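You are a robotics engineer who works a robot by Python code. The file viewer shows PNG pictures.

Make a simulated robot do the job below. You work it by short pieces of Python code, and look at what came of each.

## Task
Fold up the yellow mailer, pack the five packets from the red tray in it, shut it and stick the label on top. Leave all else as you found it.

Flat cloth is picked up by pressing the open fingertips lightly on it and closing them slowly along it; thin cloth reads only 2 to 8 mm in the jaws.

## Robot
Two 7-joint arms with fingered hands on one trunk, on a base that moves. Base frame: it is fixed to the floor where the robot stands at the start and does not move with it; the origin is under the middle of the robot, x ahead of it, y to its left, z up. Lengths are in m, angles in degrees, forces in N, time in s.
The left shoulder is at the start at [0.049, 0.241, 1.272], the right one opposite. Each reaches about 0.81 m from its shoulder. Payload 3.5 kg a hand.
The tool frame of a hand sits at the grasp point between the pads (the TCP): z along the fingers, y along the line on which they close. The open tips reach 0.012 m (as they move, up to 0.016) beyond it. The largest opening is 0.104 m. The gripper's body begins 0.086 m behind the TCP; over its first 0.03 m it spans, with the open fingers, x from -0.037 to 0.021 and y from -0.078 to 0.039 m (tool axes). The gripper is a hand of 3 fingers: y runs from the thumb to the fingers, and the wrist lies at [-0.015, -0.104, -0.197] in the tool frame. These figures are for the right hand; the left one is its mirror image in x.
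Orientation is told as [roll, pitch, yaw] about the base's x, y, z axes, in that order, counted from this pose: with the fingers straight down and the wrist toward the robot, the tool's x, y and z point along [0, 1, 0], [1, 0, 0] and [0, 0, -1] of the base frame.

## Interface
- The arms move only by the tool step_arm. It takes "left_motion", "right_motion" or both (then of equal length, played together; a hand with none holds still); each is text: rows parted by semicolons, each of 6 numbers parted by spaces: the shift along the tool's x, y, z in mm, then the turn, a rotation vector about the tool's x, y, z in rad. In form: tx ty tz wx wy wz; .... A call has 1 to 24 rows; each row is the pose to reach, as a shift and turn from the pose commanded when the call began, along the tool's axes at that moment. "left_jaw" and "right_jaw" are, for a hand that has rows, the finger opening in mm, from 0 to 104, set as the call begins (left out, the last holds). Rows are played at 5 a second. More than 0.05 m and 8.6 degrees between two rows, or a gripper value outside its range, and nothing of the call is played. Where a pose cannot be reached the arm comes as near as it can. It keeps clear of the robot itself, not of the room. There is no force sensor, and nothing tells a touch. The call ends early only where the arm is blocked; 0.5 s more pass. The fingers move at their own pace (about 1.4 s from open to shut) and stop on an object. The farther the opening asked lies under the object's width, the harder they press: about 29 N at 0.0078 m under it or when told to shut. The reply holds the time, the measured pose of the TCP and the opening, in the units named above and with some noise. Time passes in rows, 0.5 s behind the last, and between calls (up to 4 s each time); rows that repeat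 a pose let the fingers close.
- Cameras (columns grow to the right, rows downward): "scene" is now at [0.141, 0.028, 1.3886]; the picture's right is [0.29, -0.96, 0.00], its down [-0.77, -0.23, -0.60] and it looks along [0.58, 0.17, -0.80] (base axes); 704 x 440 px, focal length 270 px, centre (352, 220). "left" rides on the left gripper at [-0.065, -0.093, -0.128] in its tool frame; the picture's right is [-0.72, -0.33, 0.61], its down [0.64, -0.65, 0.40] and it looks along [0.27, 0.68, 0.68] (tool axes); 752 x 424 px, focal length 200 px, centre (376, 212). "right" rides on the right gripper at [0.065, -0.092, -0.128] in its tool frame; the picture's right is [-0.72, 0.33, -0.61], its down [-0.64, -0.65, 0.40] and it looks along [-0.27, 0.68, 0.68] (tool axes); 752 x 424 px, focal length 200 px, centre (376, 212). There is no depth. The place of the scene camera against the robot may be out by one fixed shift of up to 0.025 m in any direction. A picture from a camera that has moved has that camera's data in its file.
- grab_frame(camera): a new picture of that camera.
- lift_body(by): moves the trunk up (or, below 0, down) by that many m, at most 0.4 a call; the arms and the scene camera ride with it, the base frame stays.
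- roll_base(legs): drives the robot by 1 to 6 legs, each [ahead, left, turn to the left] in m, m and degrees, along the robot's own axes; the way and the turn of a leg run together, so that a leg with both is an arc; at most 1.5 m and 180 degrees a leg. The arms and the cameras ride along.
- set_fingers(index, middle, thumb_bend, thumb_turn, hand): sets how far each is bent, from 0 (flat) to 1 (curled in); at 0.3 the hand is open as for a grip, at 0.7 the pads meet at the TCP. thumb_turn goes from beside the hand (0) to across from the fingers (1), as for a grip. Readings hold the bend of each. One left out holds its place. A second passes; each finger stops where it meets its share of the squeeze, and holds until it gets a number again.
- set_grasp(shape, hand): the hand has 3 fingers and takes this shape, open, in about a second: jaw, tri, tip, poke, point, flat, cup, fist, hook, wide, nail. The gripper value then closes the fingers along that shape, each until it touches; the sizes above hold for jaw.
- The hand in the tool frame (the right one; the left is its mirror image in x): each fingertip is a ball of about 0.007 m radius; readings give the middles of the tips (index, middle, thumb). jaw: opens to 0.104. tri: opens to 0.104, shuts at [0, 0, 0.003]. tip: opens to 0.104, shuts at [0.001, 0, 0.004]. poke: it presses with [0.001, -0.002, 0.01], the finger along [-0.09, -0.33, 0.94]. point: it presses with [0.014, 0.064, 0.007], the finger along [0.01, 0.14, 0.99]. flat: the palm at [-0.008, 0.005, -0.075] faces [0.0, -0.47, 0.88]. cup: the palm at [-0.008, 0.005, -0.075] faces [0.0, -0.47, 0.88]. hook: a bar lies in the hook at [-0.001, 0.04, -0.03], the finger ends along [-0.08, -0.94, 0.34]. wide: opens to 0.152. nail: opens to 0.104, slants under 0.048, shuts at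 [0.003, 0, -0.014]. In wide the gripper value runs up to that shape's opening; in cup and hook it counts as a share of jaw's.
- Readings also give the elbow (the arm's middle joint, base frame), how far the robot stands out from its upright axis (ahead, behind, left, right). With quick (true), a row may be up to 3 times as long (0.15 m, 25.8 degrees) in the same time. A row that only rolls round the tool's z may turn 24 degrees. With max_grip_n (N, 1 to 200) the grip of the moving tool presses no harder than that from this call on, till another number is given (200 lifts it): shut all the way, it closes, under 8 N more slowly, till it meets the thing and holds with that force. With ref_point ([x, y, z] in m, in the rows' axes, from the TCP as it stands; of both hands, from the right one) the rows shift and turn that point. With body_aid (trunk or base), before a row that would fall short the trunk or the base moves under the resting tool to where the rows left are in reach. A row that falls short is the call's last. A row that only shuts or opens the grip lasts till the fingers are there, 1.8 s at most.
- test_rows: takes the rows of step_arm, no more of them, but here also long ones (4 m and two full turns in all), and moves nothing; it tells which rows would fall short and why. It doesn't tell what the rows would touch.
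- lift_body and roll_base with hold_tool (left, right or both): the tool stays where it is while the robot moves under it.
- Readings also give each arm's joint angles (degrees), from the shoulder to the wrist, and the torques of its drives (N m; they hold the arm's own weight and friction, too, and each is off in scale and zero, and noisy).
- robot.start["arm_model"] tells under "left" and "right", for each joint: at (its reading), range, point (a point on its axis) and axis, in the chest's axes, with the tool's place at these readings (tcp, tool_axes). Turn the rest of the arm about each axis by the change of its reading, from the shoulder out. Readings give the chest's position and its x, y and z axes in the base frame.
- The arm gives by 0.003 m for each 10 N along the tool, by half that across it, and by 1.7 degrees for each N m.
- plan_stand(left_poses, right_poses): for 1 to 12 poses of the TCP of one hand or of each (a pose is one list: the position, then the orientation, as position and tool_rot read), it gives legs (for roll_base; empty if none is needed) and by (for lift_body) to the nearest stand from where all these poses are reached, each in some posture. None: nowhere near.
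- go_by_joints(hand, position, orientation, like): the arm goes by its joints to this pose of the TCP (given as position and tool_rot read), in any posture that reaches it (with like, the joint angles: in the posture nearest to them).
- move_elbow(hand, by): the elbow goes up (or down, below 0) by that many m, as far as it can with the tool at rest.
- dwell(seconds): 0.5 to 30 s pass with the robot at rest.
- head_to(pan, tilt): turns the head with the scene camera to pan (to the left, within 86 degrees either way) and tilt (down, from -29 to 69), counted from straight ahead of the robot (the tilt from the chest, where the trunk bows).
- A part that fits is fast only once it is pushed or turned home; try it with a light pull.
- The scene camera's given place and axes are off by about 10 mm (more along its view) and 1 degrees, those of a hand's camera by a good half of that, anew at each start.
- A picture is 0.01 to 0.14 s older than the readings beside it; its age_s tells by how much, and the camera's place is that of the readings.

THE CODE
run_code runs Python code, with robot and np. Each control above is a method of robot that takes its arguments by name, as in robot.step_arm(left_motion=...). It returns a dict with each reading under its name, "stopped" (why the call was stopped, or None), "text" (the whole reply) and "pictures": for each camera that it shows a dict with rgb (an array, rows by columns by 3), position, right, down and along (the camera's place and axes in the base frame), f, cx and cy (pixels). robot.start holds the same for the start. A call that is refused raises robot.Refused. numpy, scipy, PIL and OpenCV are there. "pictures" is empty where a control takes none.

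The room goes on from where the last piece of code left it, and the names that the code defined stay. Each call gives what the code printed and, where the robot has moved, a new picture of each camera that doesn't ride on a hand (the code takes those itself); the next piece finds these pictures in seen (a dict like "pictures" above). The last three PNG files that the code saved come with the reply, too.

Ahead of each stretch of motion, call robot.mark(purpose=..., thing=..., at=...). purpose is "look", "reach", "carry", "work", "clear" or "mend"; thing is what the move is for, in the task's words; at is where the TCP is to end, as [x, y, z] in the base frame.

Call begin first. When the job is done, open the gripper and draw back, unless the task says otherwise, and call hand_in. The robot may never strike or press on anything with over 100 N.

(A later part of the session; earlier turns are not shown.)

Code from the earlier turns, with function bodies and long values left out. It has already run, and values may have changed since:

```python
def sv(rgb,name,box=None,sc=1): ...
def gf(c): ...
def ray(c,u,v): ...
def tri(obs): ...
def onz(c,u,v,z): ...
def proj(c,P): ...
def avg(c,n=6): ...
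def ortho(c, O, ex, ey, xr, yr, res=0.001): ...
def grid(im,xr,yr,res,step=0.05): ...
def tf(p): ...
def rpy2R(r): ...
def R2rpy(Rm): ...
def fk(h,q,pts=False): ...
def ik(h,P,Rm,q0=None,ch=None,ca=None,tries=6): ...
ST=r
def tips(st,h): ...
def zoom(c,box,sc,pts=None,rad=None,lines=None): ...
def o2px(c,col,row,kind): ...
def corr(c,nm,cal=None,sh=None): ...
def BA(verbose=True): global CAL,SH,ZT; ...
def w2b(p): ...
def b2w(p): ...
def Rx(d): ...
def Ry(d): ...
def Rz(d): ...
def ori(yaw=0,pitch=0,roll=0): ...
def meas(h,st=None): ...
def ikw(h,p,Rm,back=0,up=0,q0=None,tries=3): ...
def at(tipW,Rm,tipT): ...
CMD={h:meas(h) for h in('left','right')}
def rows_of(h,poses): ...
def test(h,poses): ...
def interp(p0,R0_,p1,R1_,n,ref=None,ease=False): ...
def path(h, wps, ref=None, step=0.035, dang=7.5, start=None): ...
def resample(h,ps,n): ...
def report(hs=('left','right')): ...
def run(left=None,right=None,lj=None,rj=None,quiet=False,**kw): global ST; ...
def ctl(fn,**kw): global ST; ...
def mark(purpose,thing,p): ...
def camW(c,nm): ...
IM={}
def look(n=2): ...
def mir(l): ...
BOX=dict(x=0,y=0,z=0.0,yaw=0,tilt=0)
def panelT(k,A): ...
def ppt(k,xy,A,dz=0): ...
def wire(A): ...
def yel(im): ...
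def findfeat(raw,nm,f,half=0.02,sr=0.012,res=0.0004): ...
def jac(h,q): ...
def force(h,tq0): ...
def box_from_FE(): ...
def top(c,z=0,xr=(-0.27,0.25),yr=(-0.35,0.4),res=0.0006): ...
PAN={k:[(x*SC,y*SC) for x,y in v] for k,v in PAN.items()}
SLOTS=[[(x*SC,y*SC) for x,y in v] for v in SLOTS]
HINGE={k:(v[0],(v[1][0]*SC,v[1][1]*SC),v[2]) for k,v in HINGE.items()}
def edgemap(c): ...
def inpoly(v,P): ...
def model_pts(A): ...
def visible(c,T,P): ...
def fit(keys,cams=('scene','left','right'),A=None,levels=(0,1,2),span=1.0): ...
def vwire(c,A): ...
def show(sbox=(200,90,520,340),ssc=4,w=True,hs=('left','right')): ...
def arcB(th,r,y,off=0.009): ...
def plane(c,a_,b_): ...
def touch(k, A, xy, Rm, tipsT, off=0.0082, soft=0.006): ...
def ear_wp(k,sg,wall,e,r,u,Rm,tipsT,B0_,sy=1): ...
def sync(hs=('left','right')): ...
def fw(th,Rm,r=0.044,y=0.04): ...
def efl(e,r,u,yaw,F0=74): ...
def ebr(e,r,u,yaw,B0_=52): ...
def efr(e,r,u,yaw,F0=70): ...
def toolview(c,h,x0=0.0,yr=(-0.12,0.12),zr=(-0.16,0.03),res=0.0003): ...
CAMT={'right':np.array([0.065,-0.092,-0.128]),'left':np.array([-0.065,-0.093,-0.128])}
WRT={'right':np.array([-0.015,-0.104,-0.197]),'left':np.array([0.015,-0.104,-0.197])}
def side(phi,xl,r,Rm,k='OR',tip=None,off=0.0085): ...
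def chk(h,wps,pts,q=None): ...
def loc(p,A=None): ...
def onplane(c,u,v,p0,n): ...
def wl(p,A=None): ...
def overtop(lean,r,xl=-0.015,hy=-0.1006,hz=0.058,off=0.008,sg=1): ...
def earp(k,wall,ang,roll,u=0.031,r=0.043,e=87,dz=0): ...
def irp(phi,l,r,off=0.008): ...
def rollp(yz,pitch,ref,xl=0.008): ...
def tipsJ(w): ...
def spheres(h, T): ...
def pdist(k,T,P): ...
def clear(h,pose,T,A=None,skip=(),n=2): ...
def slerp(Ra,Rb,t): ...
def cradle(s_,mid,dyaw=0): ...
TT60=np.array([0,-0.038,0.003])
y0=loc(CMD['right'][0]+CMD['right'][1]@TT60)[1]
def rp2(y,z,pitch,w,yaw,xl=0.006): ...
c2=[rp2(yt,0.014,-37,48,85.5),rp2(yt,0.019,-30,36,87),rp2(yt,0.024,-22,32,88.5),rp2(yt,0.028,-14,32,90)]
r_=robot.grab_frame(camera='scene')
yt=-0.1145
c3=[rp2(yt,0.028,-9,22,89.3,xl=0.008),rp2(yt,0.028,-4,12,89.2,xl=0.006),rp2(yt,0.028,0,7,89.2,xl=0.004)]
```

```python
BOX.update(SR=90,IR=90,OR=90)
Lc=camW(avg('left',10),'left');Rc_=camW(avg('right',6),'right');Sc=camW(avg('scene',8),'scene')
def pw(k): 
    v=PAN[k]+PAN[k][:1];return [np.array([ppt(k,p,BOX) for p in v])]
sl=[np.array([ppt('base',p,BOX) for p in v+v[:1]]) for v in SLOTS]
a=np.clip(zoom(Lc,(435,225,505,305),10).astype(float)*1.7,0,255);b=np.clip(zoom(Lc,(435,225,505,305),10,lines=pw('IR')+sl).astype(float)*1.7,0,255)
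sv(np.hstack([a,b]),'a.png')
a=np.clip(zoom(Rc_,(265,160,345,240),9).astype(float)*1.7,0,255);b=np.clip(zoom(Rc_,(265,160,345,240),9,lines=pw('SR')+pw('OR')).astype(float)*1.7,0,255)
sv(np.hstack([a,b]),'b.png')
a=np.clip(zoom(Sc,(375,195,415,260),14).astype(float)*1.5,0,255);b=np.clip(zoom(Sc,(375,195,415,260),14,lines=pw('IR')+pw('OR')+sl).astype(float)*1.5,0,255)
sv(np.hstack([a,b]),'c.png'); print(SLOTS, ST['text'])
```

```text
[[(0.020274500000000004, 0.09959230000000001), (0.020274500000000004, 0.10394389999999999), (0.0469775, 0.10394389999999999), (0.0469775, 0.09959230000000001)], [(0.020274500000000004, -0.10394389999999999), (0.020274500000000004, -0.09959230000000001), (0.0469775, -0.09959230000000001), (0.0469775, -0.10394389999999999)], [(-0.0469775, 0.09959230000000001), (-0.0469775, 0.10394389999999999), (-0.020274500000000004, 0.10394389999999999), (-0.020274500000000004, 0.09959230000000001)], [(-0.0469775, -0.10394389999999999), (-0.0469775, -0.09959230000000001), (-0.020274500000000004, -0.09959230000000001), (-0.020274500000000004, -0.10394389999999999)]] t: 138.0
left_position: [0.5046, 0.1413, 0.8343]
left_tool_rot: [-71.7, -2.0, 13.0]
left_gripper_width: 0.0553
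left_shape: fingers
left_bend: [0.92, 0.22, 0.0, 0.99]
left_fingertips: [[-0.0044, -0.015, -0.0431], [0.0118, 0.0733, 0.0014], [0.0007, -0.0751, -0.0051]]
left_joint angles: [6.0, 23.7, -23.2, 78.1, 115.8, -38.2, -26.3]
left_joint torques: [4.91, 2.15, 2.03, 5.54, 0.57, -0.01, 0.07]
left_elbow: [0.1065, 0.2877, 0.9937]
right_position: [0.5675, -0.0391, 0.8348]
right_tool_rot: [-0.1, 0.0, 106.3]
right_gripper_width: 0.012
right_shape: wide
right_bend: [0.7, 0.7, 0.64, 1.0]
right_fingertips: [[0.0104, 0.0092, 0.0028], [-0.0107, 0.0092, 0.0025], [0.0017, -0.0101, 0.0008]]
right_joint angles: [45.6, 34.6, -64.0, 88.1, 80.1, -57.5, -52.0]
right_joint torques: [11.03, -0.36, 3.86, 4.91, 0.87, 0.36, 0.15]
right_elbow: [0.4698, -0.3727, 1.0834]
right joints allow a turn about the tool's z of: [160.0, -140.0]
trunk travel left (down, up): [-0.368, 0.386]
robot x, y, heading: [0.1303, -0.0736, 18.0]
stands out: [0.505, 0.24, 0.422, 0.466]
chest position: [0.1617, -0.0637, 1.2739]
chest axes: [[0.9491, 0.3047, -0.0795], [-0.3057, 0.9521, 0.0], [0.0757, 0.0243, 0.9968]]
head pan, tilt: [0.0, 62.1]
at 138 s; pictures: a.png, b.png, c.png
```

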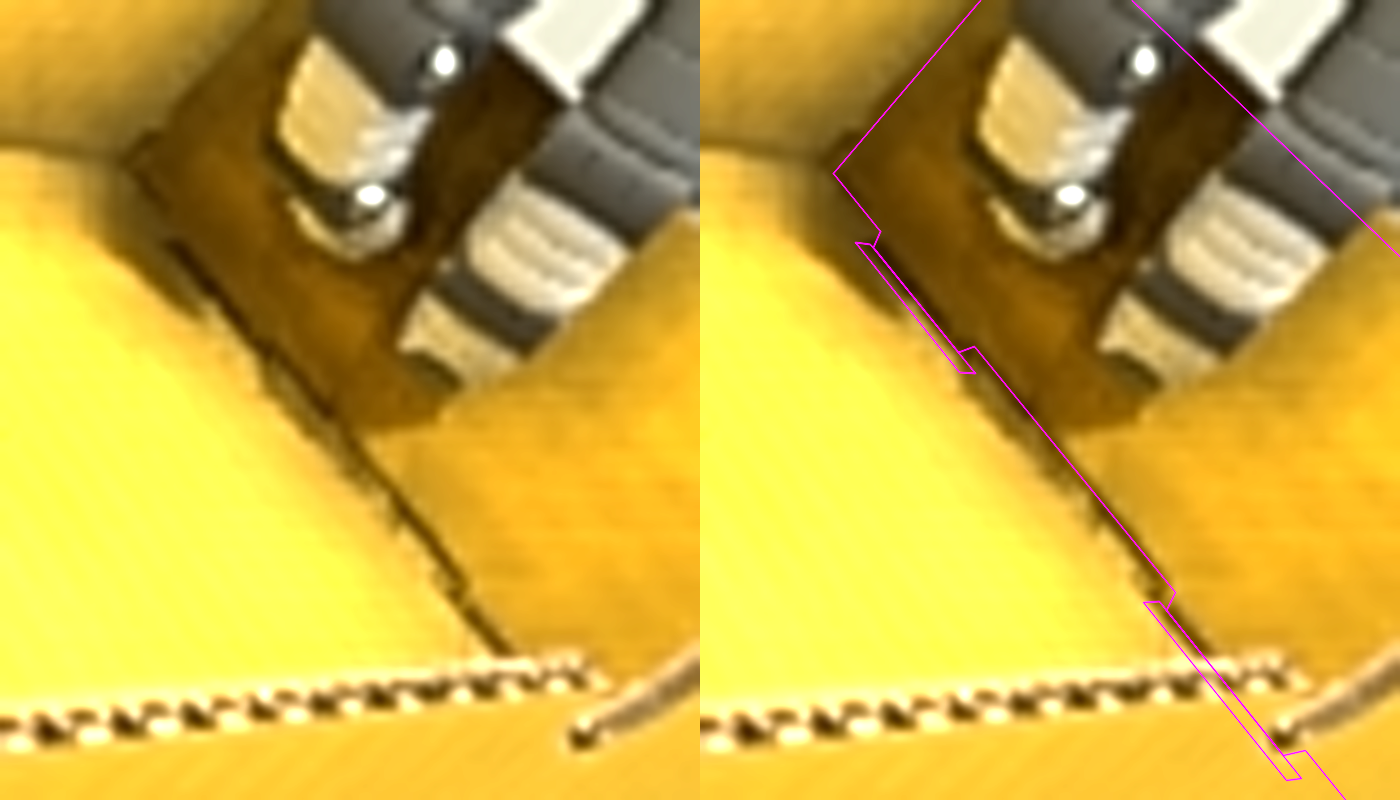

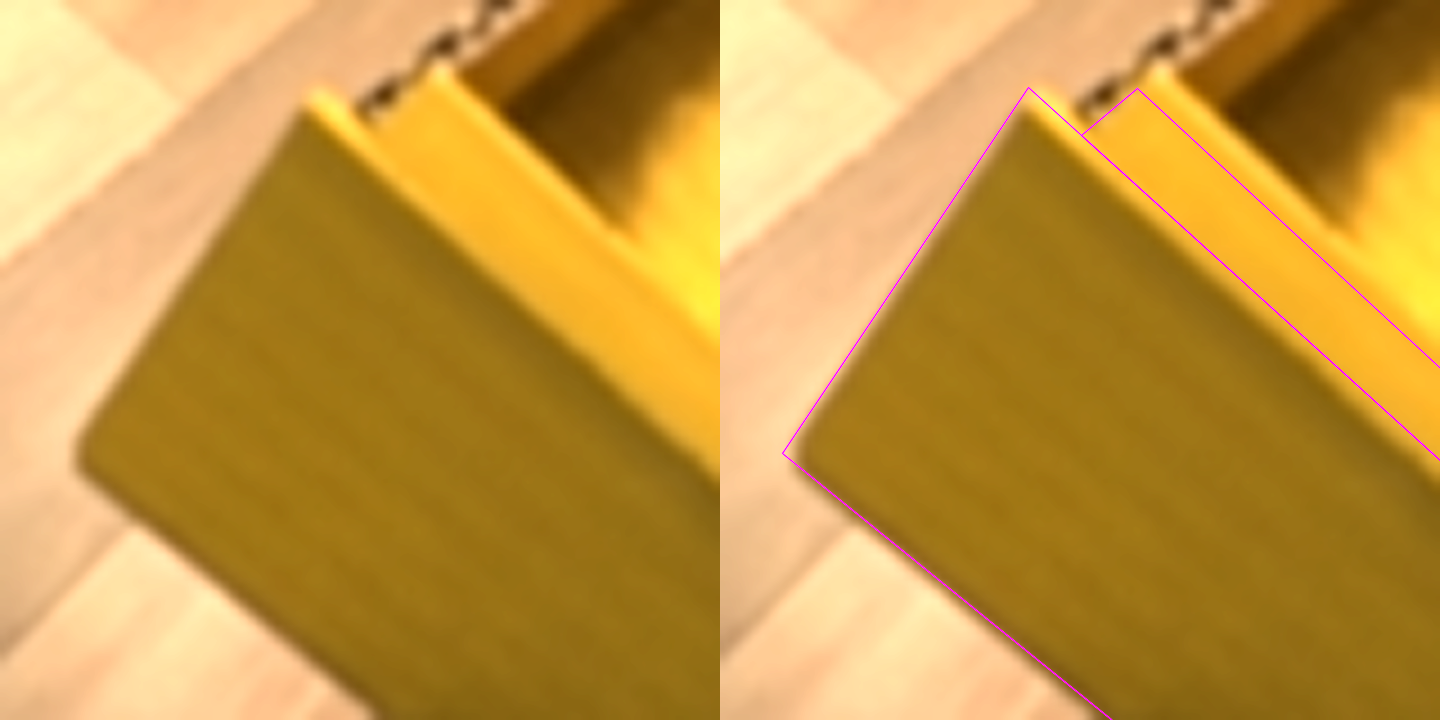

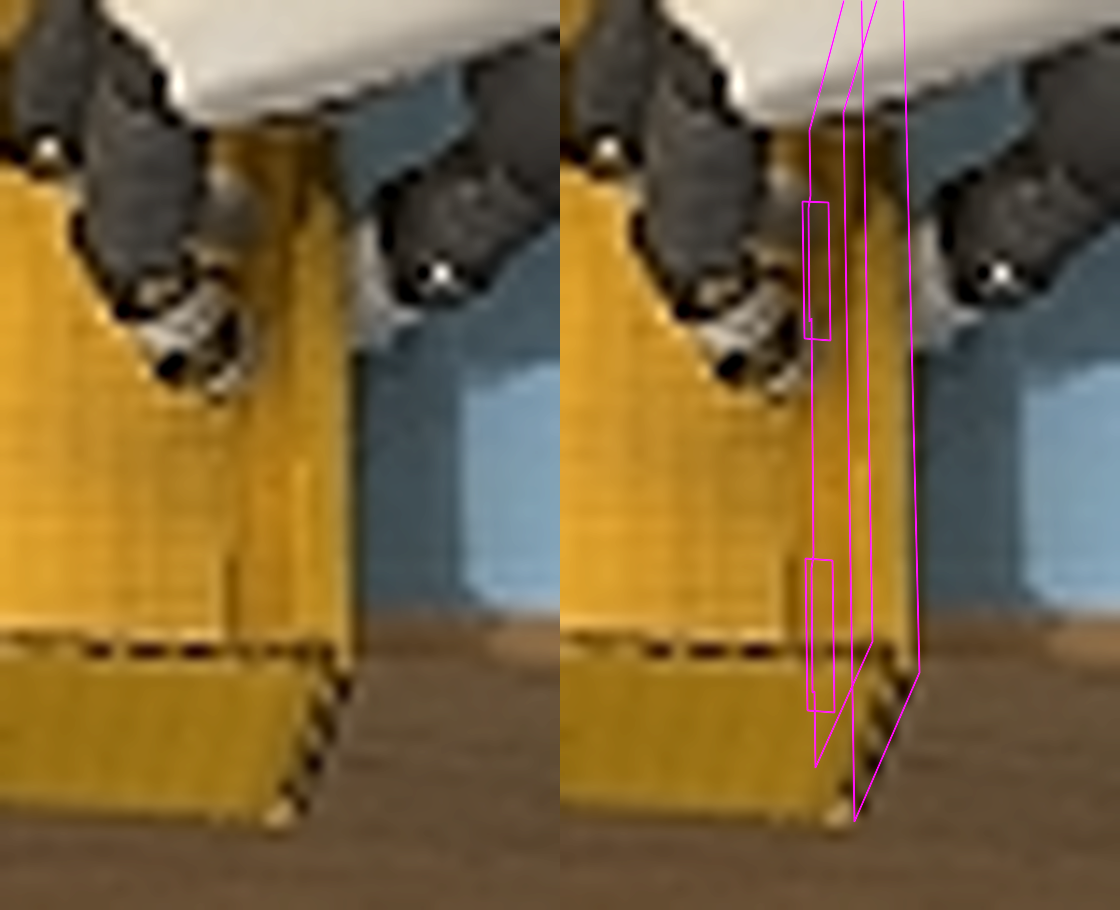

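```python
p,Rm=CMD['right']
dn=[(p+[0,0,-d],Rm) for d in (0.004,0.008,0.012,0.016,0.019)]
mark('work','tabs of the right inner wall of the yellow mailer',dn[-1][0])
run(right=dn); print(ST['right_fingertips'])
Lc=camW(avg('left',8),'left');look(3);fit(['x','y','yaw','B','F'],levels=(1,2))
sl=[np.array([ppt('base',p,BOX) for p in v+v[:1]]) for v in SLOTS]
a=np.clip(zoom(Lc,(435,225,505,305),10).astype(float)*1.7,0,255);b=np.clip(zoom(Lc,(435,225,505,305),10,lines=pw('IR')+sl).astype(float)*1.7,0,255)
sv(np.hstack([a,b]),'a.png')
uv=proj(IM['right'],ppt('SR',(-0.06,-0.169),BOX)).astype(int);bx=(uv[0]-40,uv[1]-20,uv[0]+40,uv[1]+60)
a=np.clip(zoom(IM['right'],bx,9).astype(float)*1.7,0,255);b=np.clip(zoom(IM['right'],bx,9,lines=pw('SR')+pw('OR')).astype(float)*1.7,0,255)
sv(np.hstack([a,b]),'b.png')
Sc=camW(avg('scene',8),'scene')
a=np.clip(zoom(Sc,(375,195,415,260),14).astype(float)*1.5,0,255);b=np.clip(zoom(Sc,(375,195,415,260),14,lines=pw('IR')+pw('OR')+sl).astype(float)*1.5,0,255)
sv(np.hstack([a,b]),'c.png')
```

```text
t 139.6
right p [-0.0934 -0.0908  0.0269] err mm [ 4.8  0.4 14.9] deg [ 0.3 -0.4 -0.5] w 0.0112 bend [0.71, 0.71, 0.64, 0.99] 
   q [45.2, 33.5, -63.7, 85.7, 80.5, -56.6, -53.9] tq [0.24, 0.1, -3.4, -0.08, -0.86, -0.43, -0.18] 
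   tips [[-0.1059, -0.0844, 0.026], [-0.0839, -0.0848, 0.0277], [-0.0992, -0.1025, 0.0258]]
[[0.0126, 0.0061, 0.0008], [-0.0094, 0.0062, -0.0007], [0.0055, -0.0118, 0.001]]
{'x': -0.1064, 'y': 0.011, 'z': 0.0, 'yaw': -2.82, 'tilt': 0.0, 'B': 91.3, 'lid': -0.75, 'DL': 11.0, 'DR': -1.5, 'EBL': 84.0, 'EBR': 90.0, 'F': 93.25, 'EFL': 84.0, 'EFR': 95.0, 'OR': 90.0, 'SR': 90.0, 'IR': 90.0}
at 140 s; pictures: scene, a.png, b.png, c.png
```

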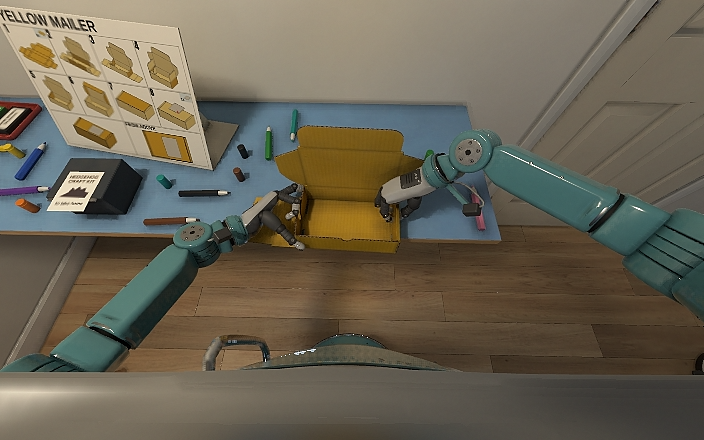

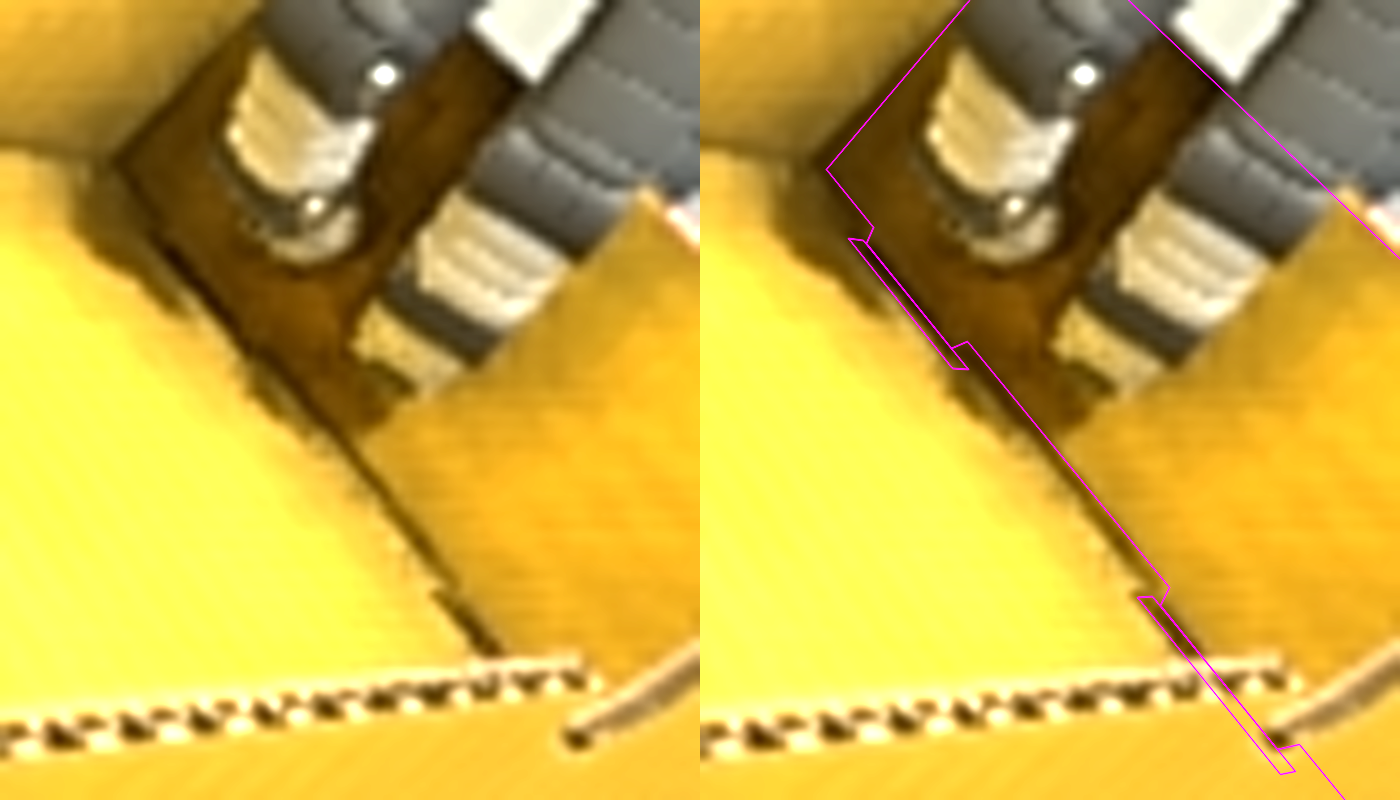

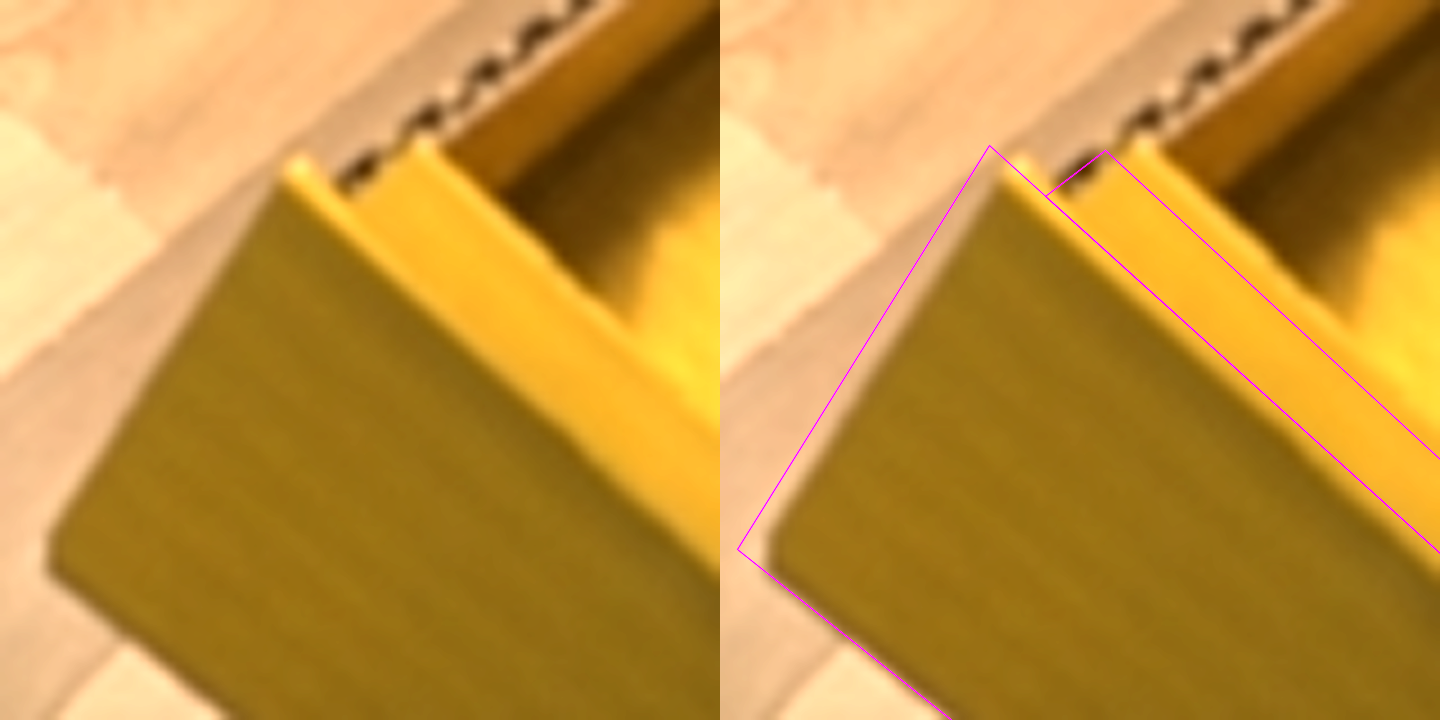

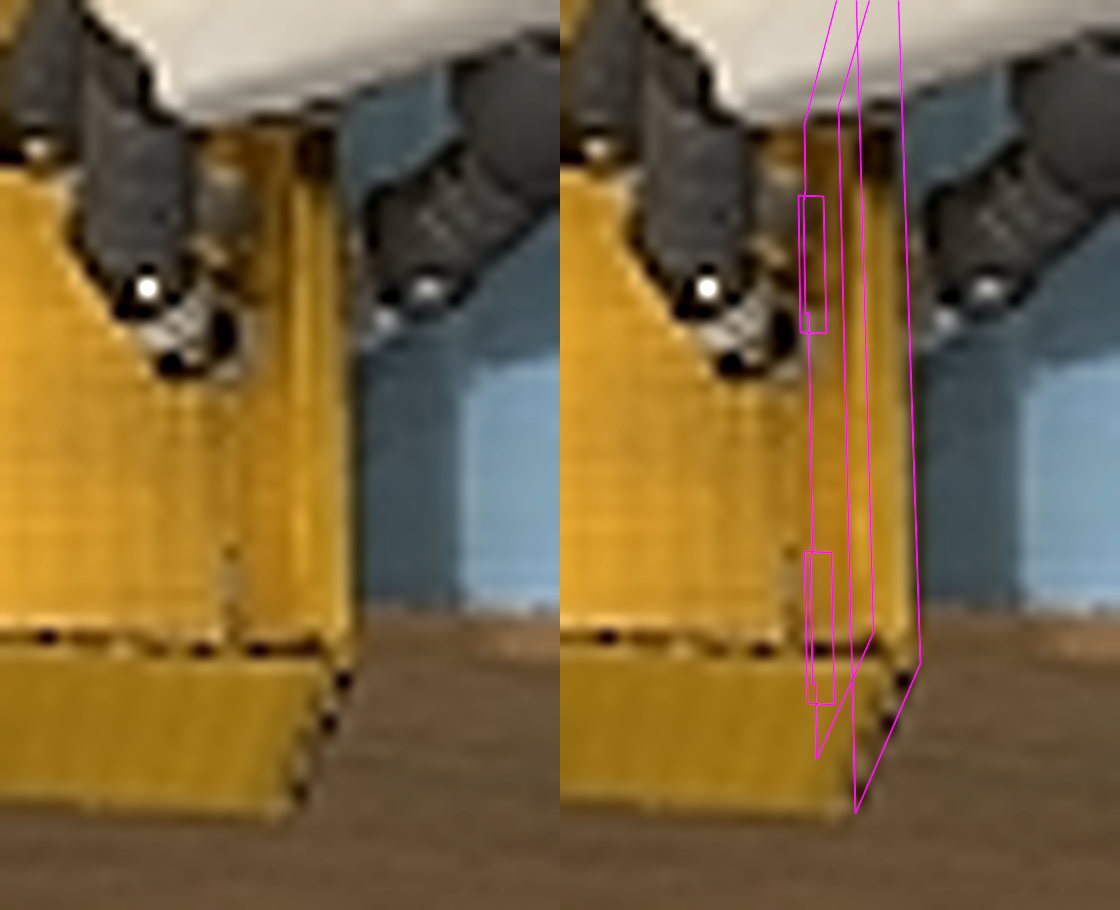

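```python
p,Rm=CMD['right']
mark('work','tabs of the right inner wall of the yellow mailer',p+[0,0,0.017])
run(right=[(p+[0,0,0.009],Rm),(p+[0,0,0.017],Rm)]); print(ST['right_fingertips'])
pl,Rl=CMD['left']; out=(pl-Rl[:,2]*0.04,Rl)
mark('clear','front and back walls of the yellow mailer',out[0])
ctl('set_fingers',hand='left',middle=0.04,thumb_bend=0.0)
run(left=path('left',[out],step=0.02))
look(4); BOX.update(B=83,F=83); fit(['B','F','x','y','yaw'],levels=(0,1,2),span=0.6); show(sbox=(210,100,470,270),ssc=6)
```

```text
t 140.4
right p [-0.0968 -0.0908  0.0284] err mm [ 1.5  0.4 -0.6] deg [-0.1 -0.1 -0.4] w 0.0099 bend [0.7, 0.71, 0.65, 1.0] 
   q [45.4, 34.0, -63.8, 87.3, 79.8, -57.4, -52.3] tq [9.94, -0.53, 3.56, 5.74, 1.15, 0.48, 0.21] 
   tips [[-0.1075, -0.0828, 0.0262], [-0.0868, -0.0841, 0.0269], [-0.1014, -0.102, 0.0275]]
[[0.0109, 0.0078, 0.0022], [-0.0098, 0.0069, 0.0015], [0.0044, -0.0113, 0.0009]]
t 142.6
left p [-0.1004  0.1378  0.0441] err mm [ 0.8  0.5 -0.4] deg [ 0.4 -0.   0.1] w 0.0582 bend [0.92, 0.04, 0.0, 1.0] 
   q [5.5, 28.3, -20.9, 79.2, 119.1, -40.9, -25.9] tq [4.5, 3.79, 3.69, 4.87, 0.69, -0.15, 0.03] 
   tips [[-0.1133, 0.1783, 0.0613], [0.0021, 0.1483, 0.0417], [-0.1762, 0.1545, 0.0338]]
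{'x': -0.1124, 'y': 0.0134, 'z': 0.0, 'yaw': -0.72, 'tilt': 0.0, 'B': 92.0, 'lid': -0.75, 'DL': 11.0, 'DR': -1.5, 'EBL': 84.0, 'EBR': 90.0, 'F': 89.9, 'EFL': 84.0, 'EFR': 95.0, 'OR': 90.0, 'SR': 90.0, 'IR': 90.0}
at 143 s; pictures: scene, a.png, b.png, c.png
```

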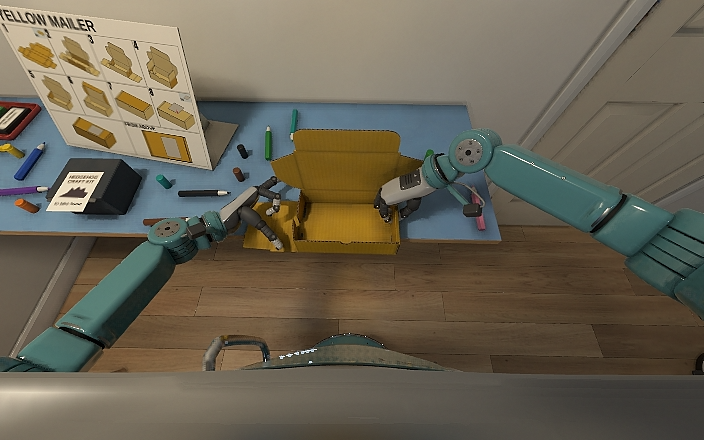

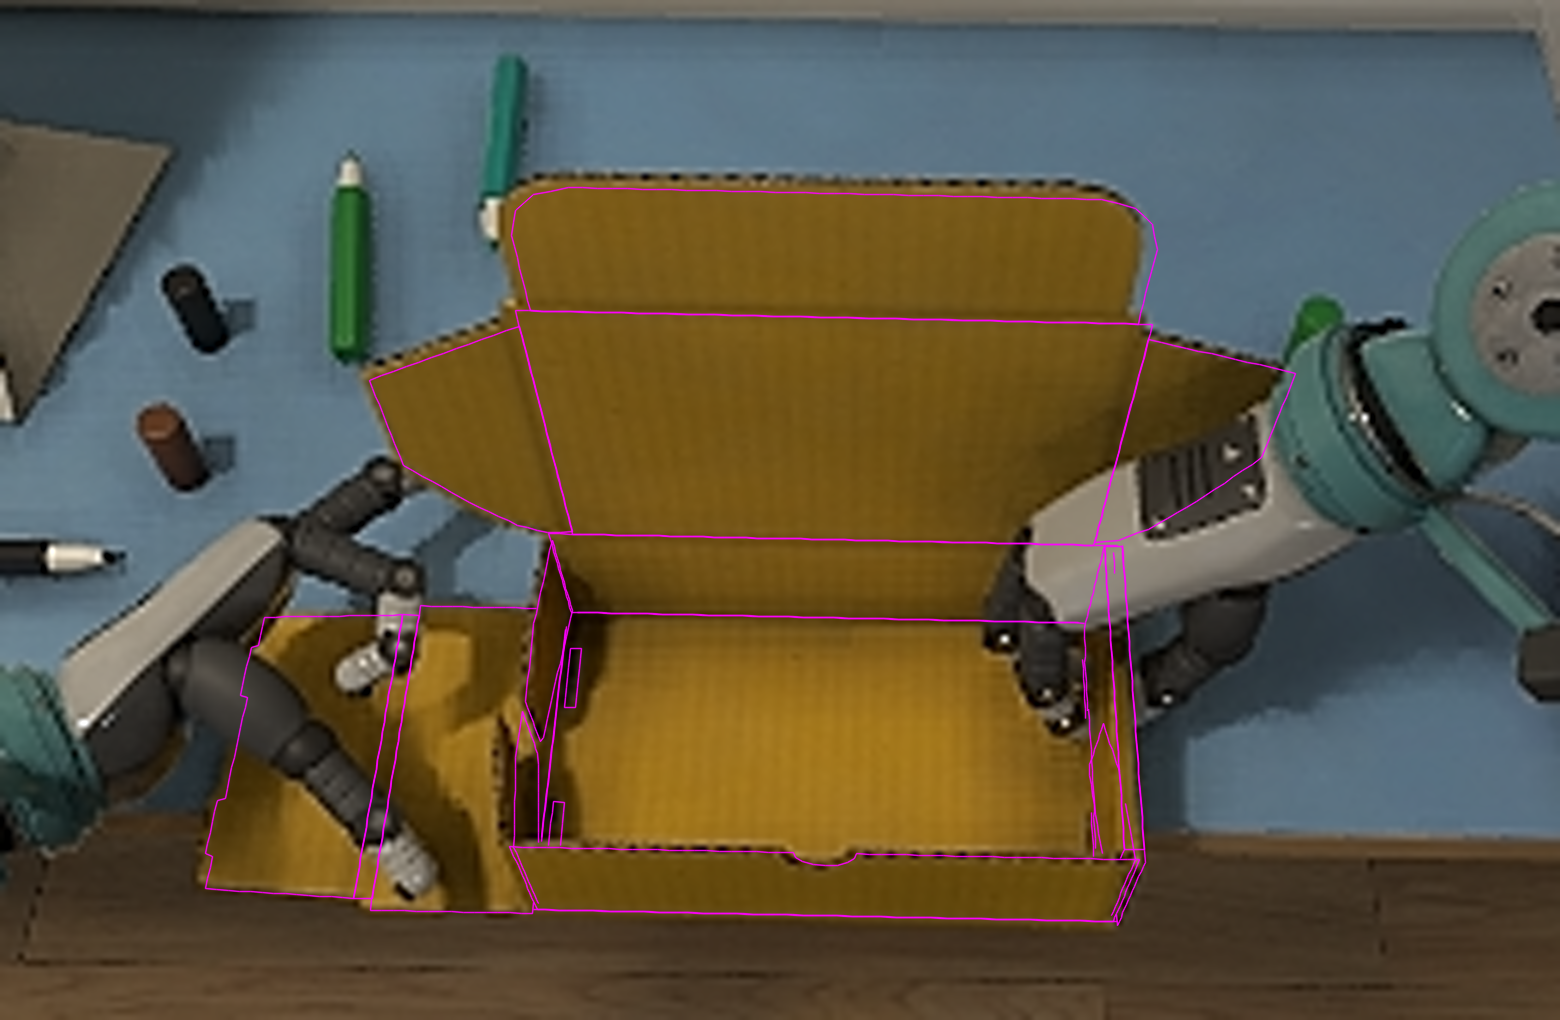

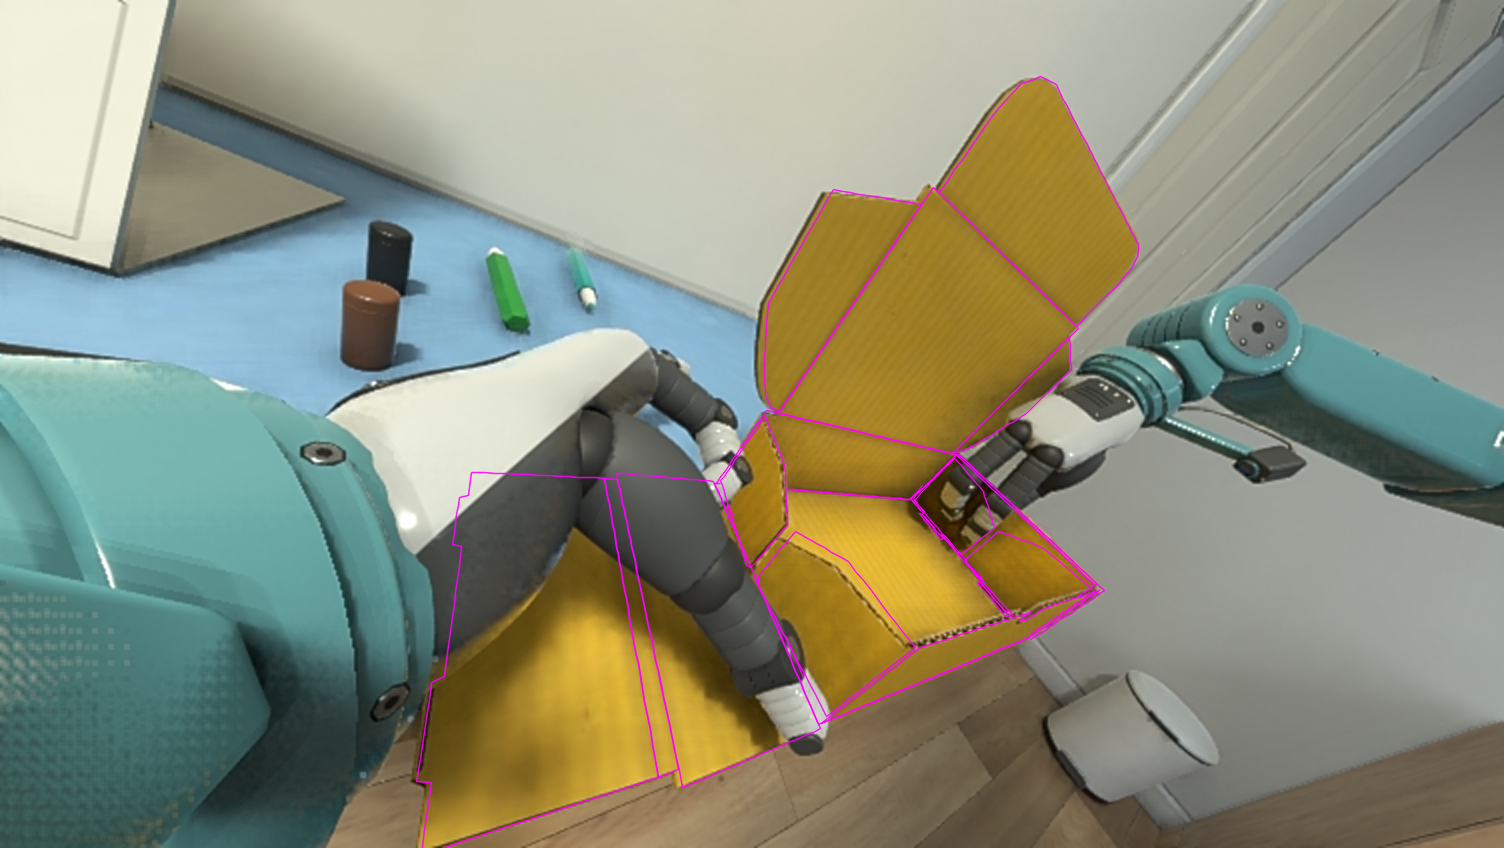

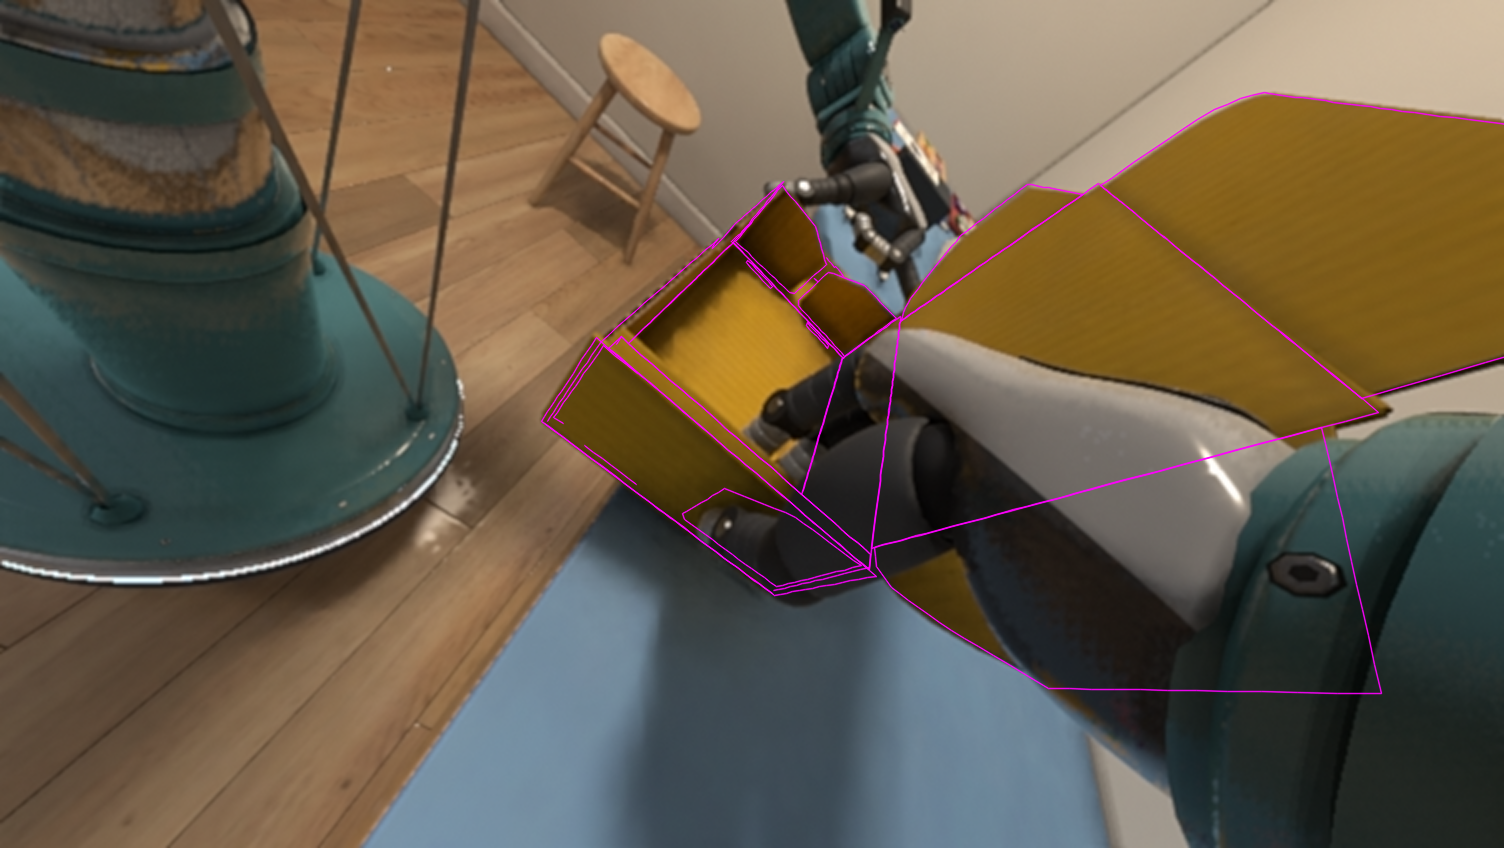

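```python
def boxmove(pose,A0,A1,dz=0):
    R0_,t0=panelT('base',A0);R1_,t1=panelT('base',A1);D=R1_@R0_.T
    return (t1+D@(pose[0]-t0)+[0,0,dz],D@pose[1])
NEW={**BOX,'x':-0.087,'y':0.006,'yaw':4.8}
rmv=boxmove(CMD['right'],BOX,NEW,-0.002)
print('IL front corner',ppt('IL',(-0.058,0.2276),NEW).round(4),'back corner',ppt('IL',(0.058,0.2276),NEW).round(4))
LMj=np.array([0.011,0.0375,0.004])
Rb=ori(-60,-72,0)
cor=ppt('IL',(-0.058,0.2276),NEW)
preL=(at((cor[0]-0.02,cor[1]+0.018,-0.018),Rb,LMj),Rb)
Rl=CMD['left'][1]
wL=[((-0.125,0.175,0.075),slerp(Rl,Rb,0.2)),((-0.17,0.22,0.06),slerp(Rl,Rb,0.55)),(preL[0]+[-0.006,0.004,0.03],slerp(Rl,Rb,0.85)),preL]
PL=path('left',wL,step=0.035,dang=8.3);q=None
for i,w in enumerate(PL):
    e,q=ikw('left',*w,q0=q);T=tipsJ(max(60,150-18*i));print(w[0].round(3),clear('left',w,T,NEW),round(e,1),q.round(0),(w[0]+w[1]@WRT['left']).round(2),(w[0]+w[1]@CAMT['left']).round(2))
```

```text
IL front corner [-0.1638  0.2279  0.    ] back corner [-0.0482  0.2377  0.    ]
[-0.113  0.156  0.06 ] [(15.0, 'idx', 'DL'), (42.7, 'mid', 'B')] 0.0 [  0.  29. -15.  84. 121. -43. -35.] [-0.21  0.35  0.1 ] [-0.22  0.26  0.15]
[-0.125  0.175  0.075] [(13.9, 'idx', 'DL'), (56.0, 'thumb', 'IL')] 0.0 [ -4.  29.  -9.  88. 123. -46. -43.] [-0.23  0.37  0.1 ] [-0.24  0.28  0.15]
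[-0.136  0.186  0.071] [(33.2, 'idx', 'DL'), (46.8, 'thumb', 'IL')] 0.0 [ -7.  26.  -5.  86. 125. -51. -54.] [-0.24  0.38  0.09] [-0.26  0.29  0.14]
[-0.148  0.198  0.068] [(40.6, 'thumb', 'IL'), (48.1, 'thumb', 'SL')] 0.0 [ -8.  24.  -1.  84. 127. -56. -64.] [-0.25  0.39  0.08] [-0.28  0.3   0.12]
[-0.159  0.209  0.064] [(37.7, 'thumb', 'IL'), (52.2, 'thumb', 'SL')] 0.0 [-10.  23.   2.  82. 129. -61. -73.] [-0.27  0.4   0.07] [-0.29  0.31  0.1 ]
[-0.17  0.22  0.06] [(37.1, 'thumb', 'IL'), (59.4, 'thumb', 'SL')] 0.0 [-10.  21.   5.  79. 131. -67. -82.] [-0.28  0.41  0.06] [-0.31  0.32  0.08]
[-0.182  0.233  0.033] [(32.3, 'thumb', 'IL'), (67.2, 'thumb', 'SL')] 0.0 [ -7.  20.   7.  67. 133. -77. -96.] [-0.29  0.43  0.02] [-0.32  0.33  0.04]
[-0.195  0.245  0.005] [(26.7, 'mid', 'IL'), (64.5, 'idx', 'SL')] 0.0 [  -2.   19.    7.   51.  133.  -89. -111.] [-0.3   0.44 -0.01] [-0.34  0.34 -0.  ]
[-0.207  0.258 -0.022] [(23.7, 'mid', 'IL'), (71.8, 'idx', 'SL')] 0.0 [  13.   20.    5.   18.  130. -106. -132.] [-0.31  0.45 -0.05] [-0.35  0.35 -0.05]
[-0.204  0.256 -0.037] [(21.2, 'mid', 'IL'), (68.8, 'idx', 'SL')] 12.9 [  17.   18.   21.   11.  111. -109. -141.] [-0.3   0.45 -0.07] [-0.34  0.35 -0.07]
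[-0.201  0.254 -0.052] [(24.6, 'mid', 'IL'), (68.7, 'idx', 'SL')] 26.4 [  17.   17.   29.   11.  101. -109. -148.] [-0.3   0.45 -0.09] [-0.33  0.35 -0.1 ]
at 143 s; pictures: none, as the robot has not moved
```

```python
import inspect
print(PAN);print(HINGE);print(SLOTS)
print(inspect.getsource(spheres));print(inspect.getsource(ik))
for k in ['CAMT','WRT','RI','RM','LI','LM','FTIP','TTIP','LMj','TP','NEW','rmv','preL']: print(k,globals().get(k))
print({k:v for k,v in ST.items() if k not in('pictures','text')})
look();show()
```

```text
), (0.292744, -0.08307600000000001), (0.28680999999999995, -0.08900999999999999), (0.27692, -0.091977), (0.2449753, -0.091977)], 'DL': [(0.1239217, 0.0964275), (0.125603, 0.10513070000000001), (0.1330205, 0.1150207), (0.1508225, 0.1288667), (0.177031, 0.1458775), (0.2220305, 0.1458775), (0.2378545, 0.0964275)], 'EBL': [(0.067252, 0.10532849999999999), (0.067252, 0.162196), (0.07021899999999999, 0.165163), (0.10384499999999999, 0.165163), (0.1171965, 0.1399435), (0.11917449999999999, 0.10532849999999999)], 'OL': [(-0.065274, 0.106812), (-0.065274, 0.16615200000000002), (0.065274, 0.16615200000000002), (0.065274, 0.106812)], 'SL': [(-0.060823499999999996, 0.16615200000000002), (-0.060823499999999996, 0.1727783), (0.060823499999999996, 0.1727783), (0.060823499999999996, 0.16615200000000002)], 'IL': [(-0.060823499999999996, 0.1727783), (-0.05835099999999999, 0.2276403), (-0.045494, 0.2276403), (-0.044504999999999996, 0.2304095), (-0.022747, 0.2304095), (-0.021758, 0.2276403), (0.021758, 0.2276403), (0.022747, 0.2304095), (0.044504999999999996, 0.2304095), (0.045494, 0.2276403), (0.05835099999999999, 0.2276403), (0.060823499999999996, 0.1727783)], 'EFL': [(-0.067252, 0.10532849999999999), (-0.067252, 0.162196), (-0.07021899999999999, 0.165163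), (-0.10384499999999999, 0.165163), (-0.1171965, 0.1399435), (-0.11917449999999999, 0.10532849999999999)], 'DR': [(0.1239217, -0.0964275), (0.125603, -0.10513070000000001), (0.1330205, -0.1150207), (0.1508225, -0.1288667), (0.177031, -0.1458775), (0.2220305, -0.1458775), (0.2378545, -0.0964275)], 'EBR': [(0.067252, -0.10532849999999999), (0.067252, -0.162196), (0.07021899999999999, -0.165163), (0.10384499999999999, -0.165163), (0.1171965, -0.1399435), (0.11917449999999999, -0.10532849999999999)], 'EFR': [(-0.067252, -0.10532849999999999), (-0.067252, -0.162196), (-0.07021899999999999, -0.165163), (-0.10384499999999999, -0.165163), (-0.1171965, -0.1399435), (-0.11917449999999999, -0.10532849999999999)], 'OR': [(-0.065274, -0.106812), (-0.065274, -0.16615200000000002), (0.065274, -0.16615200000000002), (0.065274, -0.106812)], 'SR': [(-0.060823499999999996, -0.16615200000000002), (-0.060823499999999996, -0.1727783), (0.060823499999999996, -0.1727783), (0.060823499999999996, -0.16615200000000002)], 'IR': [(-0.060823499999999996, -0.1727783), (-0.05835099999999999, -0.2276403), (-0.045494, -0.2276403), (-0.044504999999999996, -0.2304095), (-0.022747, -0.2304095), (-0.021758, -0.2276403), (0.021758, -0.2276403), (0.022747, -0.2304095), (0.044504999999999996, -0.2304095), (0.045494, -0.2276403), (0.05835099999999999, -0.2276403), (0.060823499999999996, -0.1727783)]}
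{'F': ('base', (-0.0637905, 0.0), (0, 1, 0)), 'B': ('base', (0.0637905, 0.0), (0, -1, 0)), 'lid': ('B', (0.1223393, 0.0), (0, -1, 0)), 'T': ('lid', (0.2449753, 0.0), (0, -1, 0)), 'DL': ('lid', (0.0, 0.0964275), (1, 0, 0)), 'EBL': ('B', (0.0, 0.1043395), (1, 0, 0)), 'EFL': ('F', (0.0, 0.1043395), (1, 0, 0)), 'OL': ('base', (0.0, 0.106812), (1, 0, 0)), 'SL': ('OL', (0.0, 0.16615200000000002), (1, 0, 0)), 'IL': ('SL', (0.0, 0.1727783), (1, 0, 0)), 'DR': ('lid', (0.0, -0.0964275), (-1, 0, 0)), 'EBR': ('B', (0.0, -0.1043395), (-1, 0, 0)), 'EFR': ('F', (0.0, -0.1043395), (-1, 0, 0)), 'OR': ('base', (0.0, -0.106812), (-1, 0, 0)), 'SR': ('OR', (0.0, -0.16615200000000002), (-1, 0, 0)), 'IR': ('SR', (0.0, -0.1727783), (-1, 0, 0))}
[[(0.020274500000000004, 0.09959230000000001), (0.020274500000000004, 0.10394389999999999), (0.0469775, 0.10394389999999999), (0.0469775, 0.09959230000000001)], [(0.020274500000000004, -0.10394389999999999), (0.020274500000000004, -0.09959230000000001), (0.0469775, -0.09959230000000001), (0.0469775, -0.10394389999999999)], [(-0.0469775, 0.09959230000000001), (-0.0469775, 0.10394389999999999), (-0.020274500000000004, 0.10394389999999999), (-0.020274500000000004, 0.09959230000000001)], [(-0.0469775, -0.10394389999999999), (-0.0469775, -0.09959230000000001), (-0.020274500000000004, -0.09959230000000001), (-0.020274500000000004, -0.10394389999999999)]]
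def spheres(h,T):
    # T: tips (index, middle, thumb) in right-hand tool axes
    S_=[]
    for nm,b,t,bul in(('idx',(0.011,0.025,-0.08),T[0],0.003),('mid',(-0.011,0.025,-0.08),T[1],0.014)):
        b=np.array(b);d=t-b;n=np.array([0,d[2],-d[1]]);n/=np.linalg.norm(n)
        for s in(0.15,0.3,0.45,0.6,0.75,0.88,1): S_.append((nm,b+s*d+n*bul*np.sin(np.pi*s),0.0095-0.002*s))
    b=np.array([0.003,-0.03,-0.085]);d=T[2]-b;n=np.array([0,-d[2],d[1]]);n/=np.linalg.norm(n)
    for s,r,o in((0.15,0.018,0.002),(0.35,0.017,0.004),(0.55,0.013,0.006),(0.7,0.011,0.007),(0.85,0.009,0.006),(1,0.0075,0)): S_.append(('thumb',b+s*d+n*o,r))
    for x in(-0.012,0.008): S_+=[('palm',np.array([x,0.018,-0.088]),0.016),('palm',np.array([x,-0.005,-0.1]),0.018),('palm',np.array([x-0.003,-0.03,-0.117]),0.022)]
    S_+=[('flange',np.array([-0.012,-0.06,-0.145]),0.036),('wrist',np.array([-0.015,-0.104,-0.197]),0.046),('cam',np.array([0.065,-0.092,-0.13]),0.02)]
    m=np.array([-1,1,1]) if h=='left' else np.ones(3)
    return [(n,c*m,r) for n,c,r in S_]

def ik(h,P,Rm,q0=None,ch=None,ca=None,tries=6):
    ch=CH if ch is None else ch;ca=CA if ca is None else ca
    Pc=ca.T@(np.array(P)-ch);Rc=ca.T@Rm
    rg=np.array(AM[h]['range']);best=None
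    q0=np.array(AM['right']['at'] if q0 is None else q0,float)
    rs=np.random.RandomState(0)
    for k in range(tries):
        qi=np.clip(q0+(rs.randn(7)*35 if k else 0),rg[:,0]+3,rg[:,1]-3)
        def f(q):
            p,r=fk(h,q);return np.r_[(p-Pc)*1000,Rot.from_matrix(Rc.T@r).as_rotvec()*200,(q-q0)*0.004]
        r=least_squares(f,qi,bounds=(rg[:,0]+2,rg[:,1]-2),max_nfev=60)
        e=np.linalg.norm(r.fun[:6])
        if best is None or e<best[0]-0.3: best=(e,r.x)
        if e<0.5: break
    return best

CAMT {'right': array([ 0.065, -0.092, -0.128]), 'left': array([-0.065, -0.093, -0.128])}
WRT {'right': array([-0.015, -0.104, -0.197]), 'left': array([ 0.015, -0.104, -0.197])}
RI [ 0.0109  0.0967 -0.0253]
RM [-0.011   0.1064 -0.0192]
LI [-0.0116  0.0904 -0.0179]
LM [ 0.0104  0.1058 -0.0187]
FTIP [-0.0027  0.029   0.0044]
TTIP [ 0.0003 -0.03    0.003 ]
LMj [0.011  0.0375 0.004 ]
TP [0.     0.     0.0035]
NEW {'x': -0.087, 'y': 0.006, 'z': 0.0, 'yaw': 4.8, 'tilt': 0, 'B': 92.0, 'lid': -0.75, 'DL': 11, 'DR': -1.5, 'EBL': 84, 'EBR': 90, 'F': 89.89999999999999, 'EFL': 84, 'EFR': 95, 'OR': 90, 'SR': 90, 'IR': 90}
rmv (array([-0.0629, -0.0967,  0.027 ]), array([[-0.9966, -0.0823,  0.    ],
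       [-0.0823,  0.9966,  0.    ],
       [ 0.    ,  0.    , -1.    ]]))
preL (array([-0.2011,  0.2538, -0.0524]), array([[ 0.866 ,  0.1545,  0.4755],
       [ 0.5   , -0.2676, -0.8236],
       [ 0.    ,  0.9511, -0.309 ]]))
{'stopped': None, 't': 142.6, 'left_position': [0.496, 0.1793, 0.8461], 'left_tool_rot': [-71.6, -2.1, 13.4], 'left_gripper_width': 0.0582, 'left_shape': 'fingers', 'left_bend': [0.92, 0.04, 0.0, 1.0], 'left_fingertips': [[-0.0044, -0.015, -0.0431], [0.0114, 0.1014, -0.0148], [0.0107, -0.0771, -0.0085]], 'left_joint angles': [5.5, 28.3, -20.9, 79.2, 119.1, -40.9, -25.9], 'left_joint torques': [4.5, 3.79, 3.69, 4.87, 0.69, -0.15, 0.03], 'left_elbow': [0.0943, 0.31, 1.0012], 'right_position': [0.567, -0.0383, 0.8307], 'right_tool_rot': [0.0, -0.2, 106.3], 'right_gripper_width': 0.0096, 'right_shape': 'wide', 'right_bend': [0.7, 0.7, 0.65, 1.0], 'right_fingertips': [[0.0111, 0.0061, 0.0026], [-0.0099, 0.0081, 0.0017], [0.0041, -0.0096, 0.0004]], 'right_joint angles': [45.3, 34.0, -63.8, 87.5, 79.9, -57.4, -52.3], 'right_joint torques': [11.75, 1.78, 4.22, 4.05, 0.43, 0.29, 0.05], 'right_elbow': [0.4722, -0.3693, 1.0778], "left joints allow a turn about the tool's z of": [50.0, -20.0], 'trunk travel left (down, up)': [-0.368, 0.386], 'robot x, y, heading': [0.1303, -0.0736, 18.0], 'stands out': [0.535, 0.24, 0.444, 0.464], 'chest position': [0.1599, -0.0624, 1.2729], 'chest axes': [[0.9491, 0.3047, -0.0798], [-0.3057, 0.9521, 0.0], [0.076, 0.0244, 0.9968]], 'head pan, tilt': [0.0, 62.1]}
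at 143 s; pictures: a.png, b.png, c.png
```

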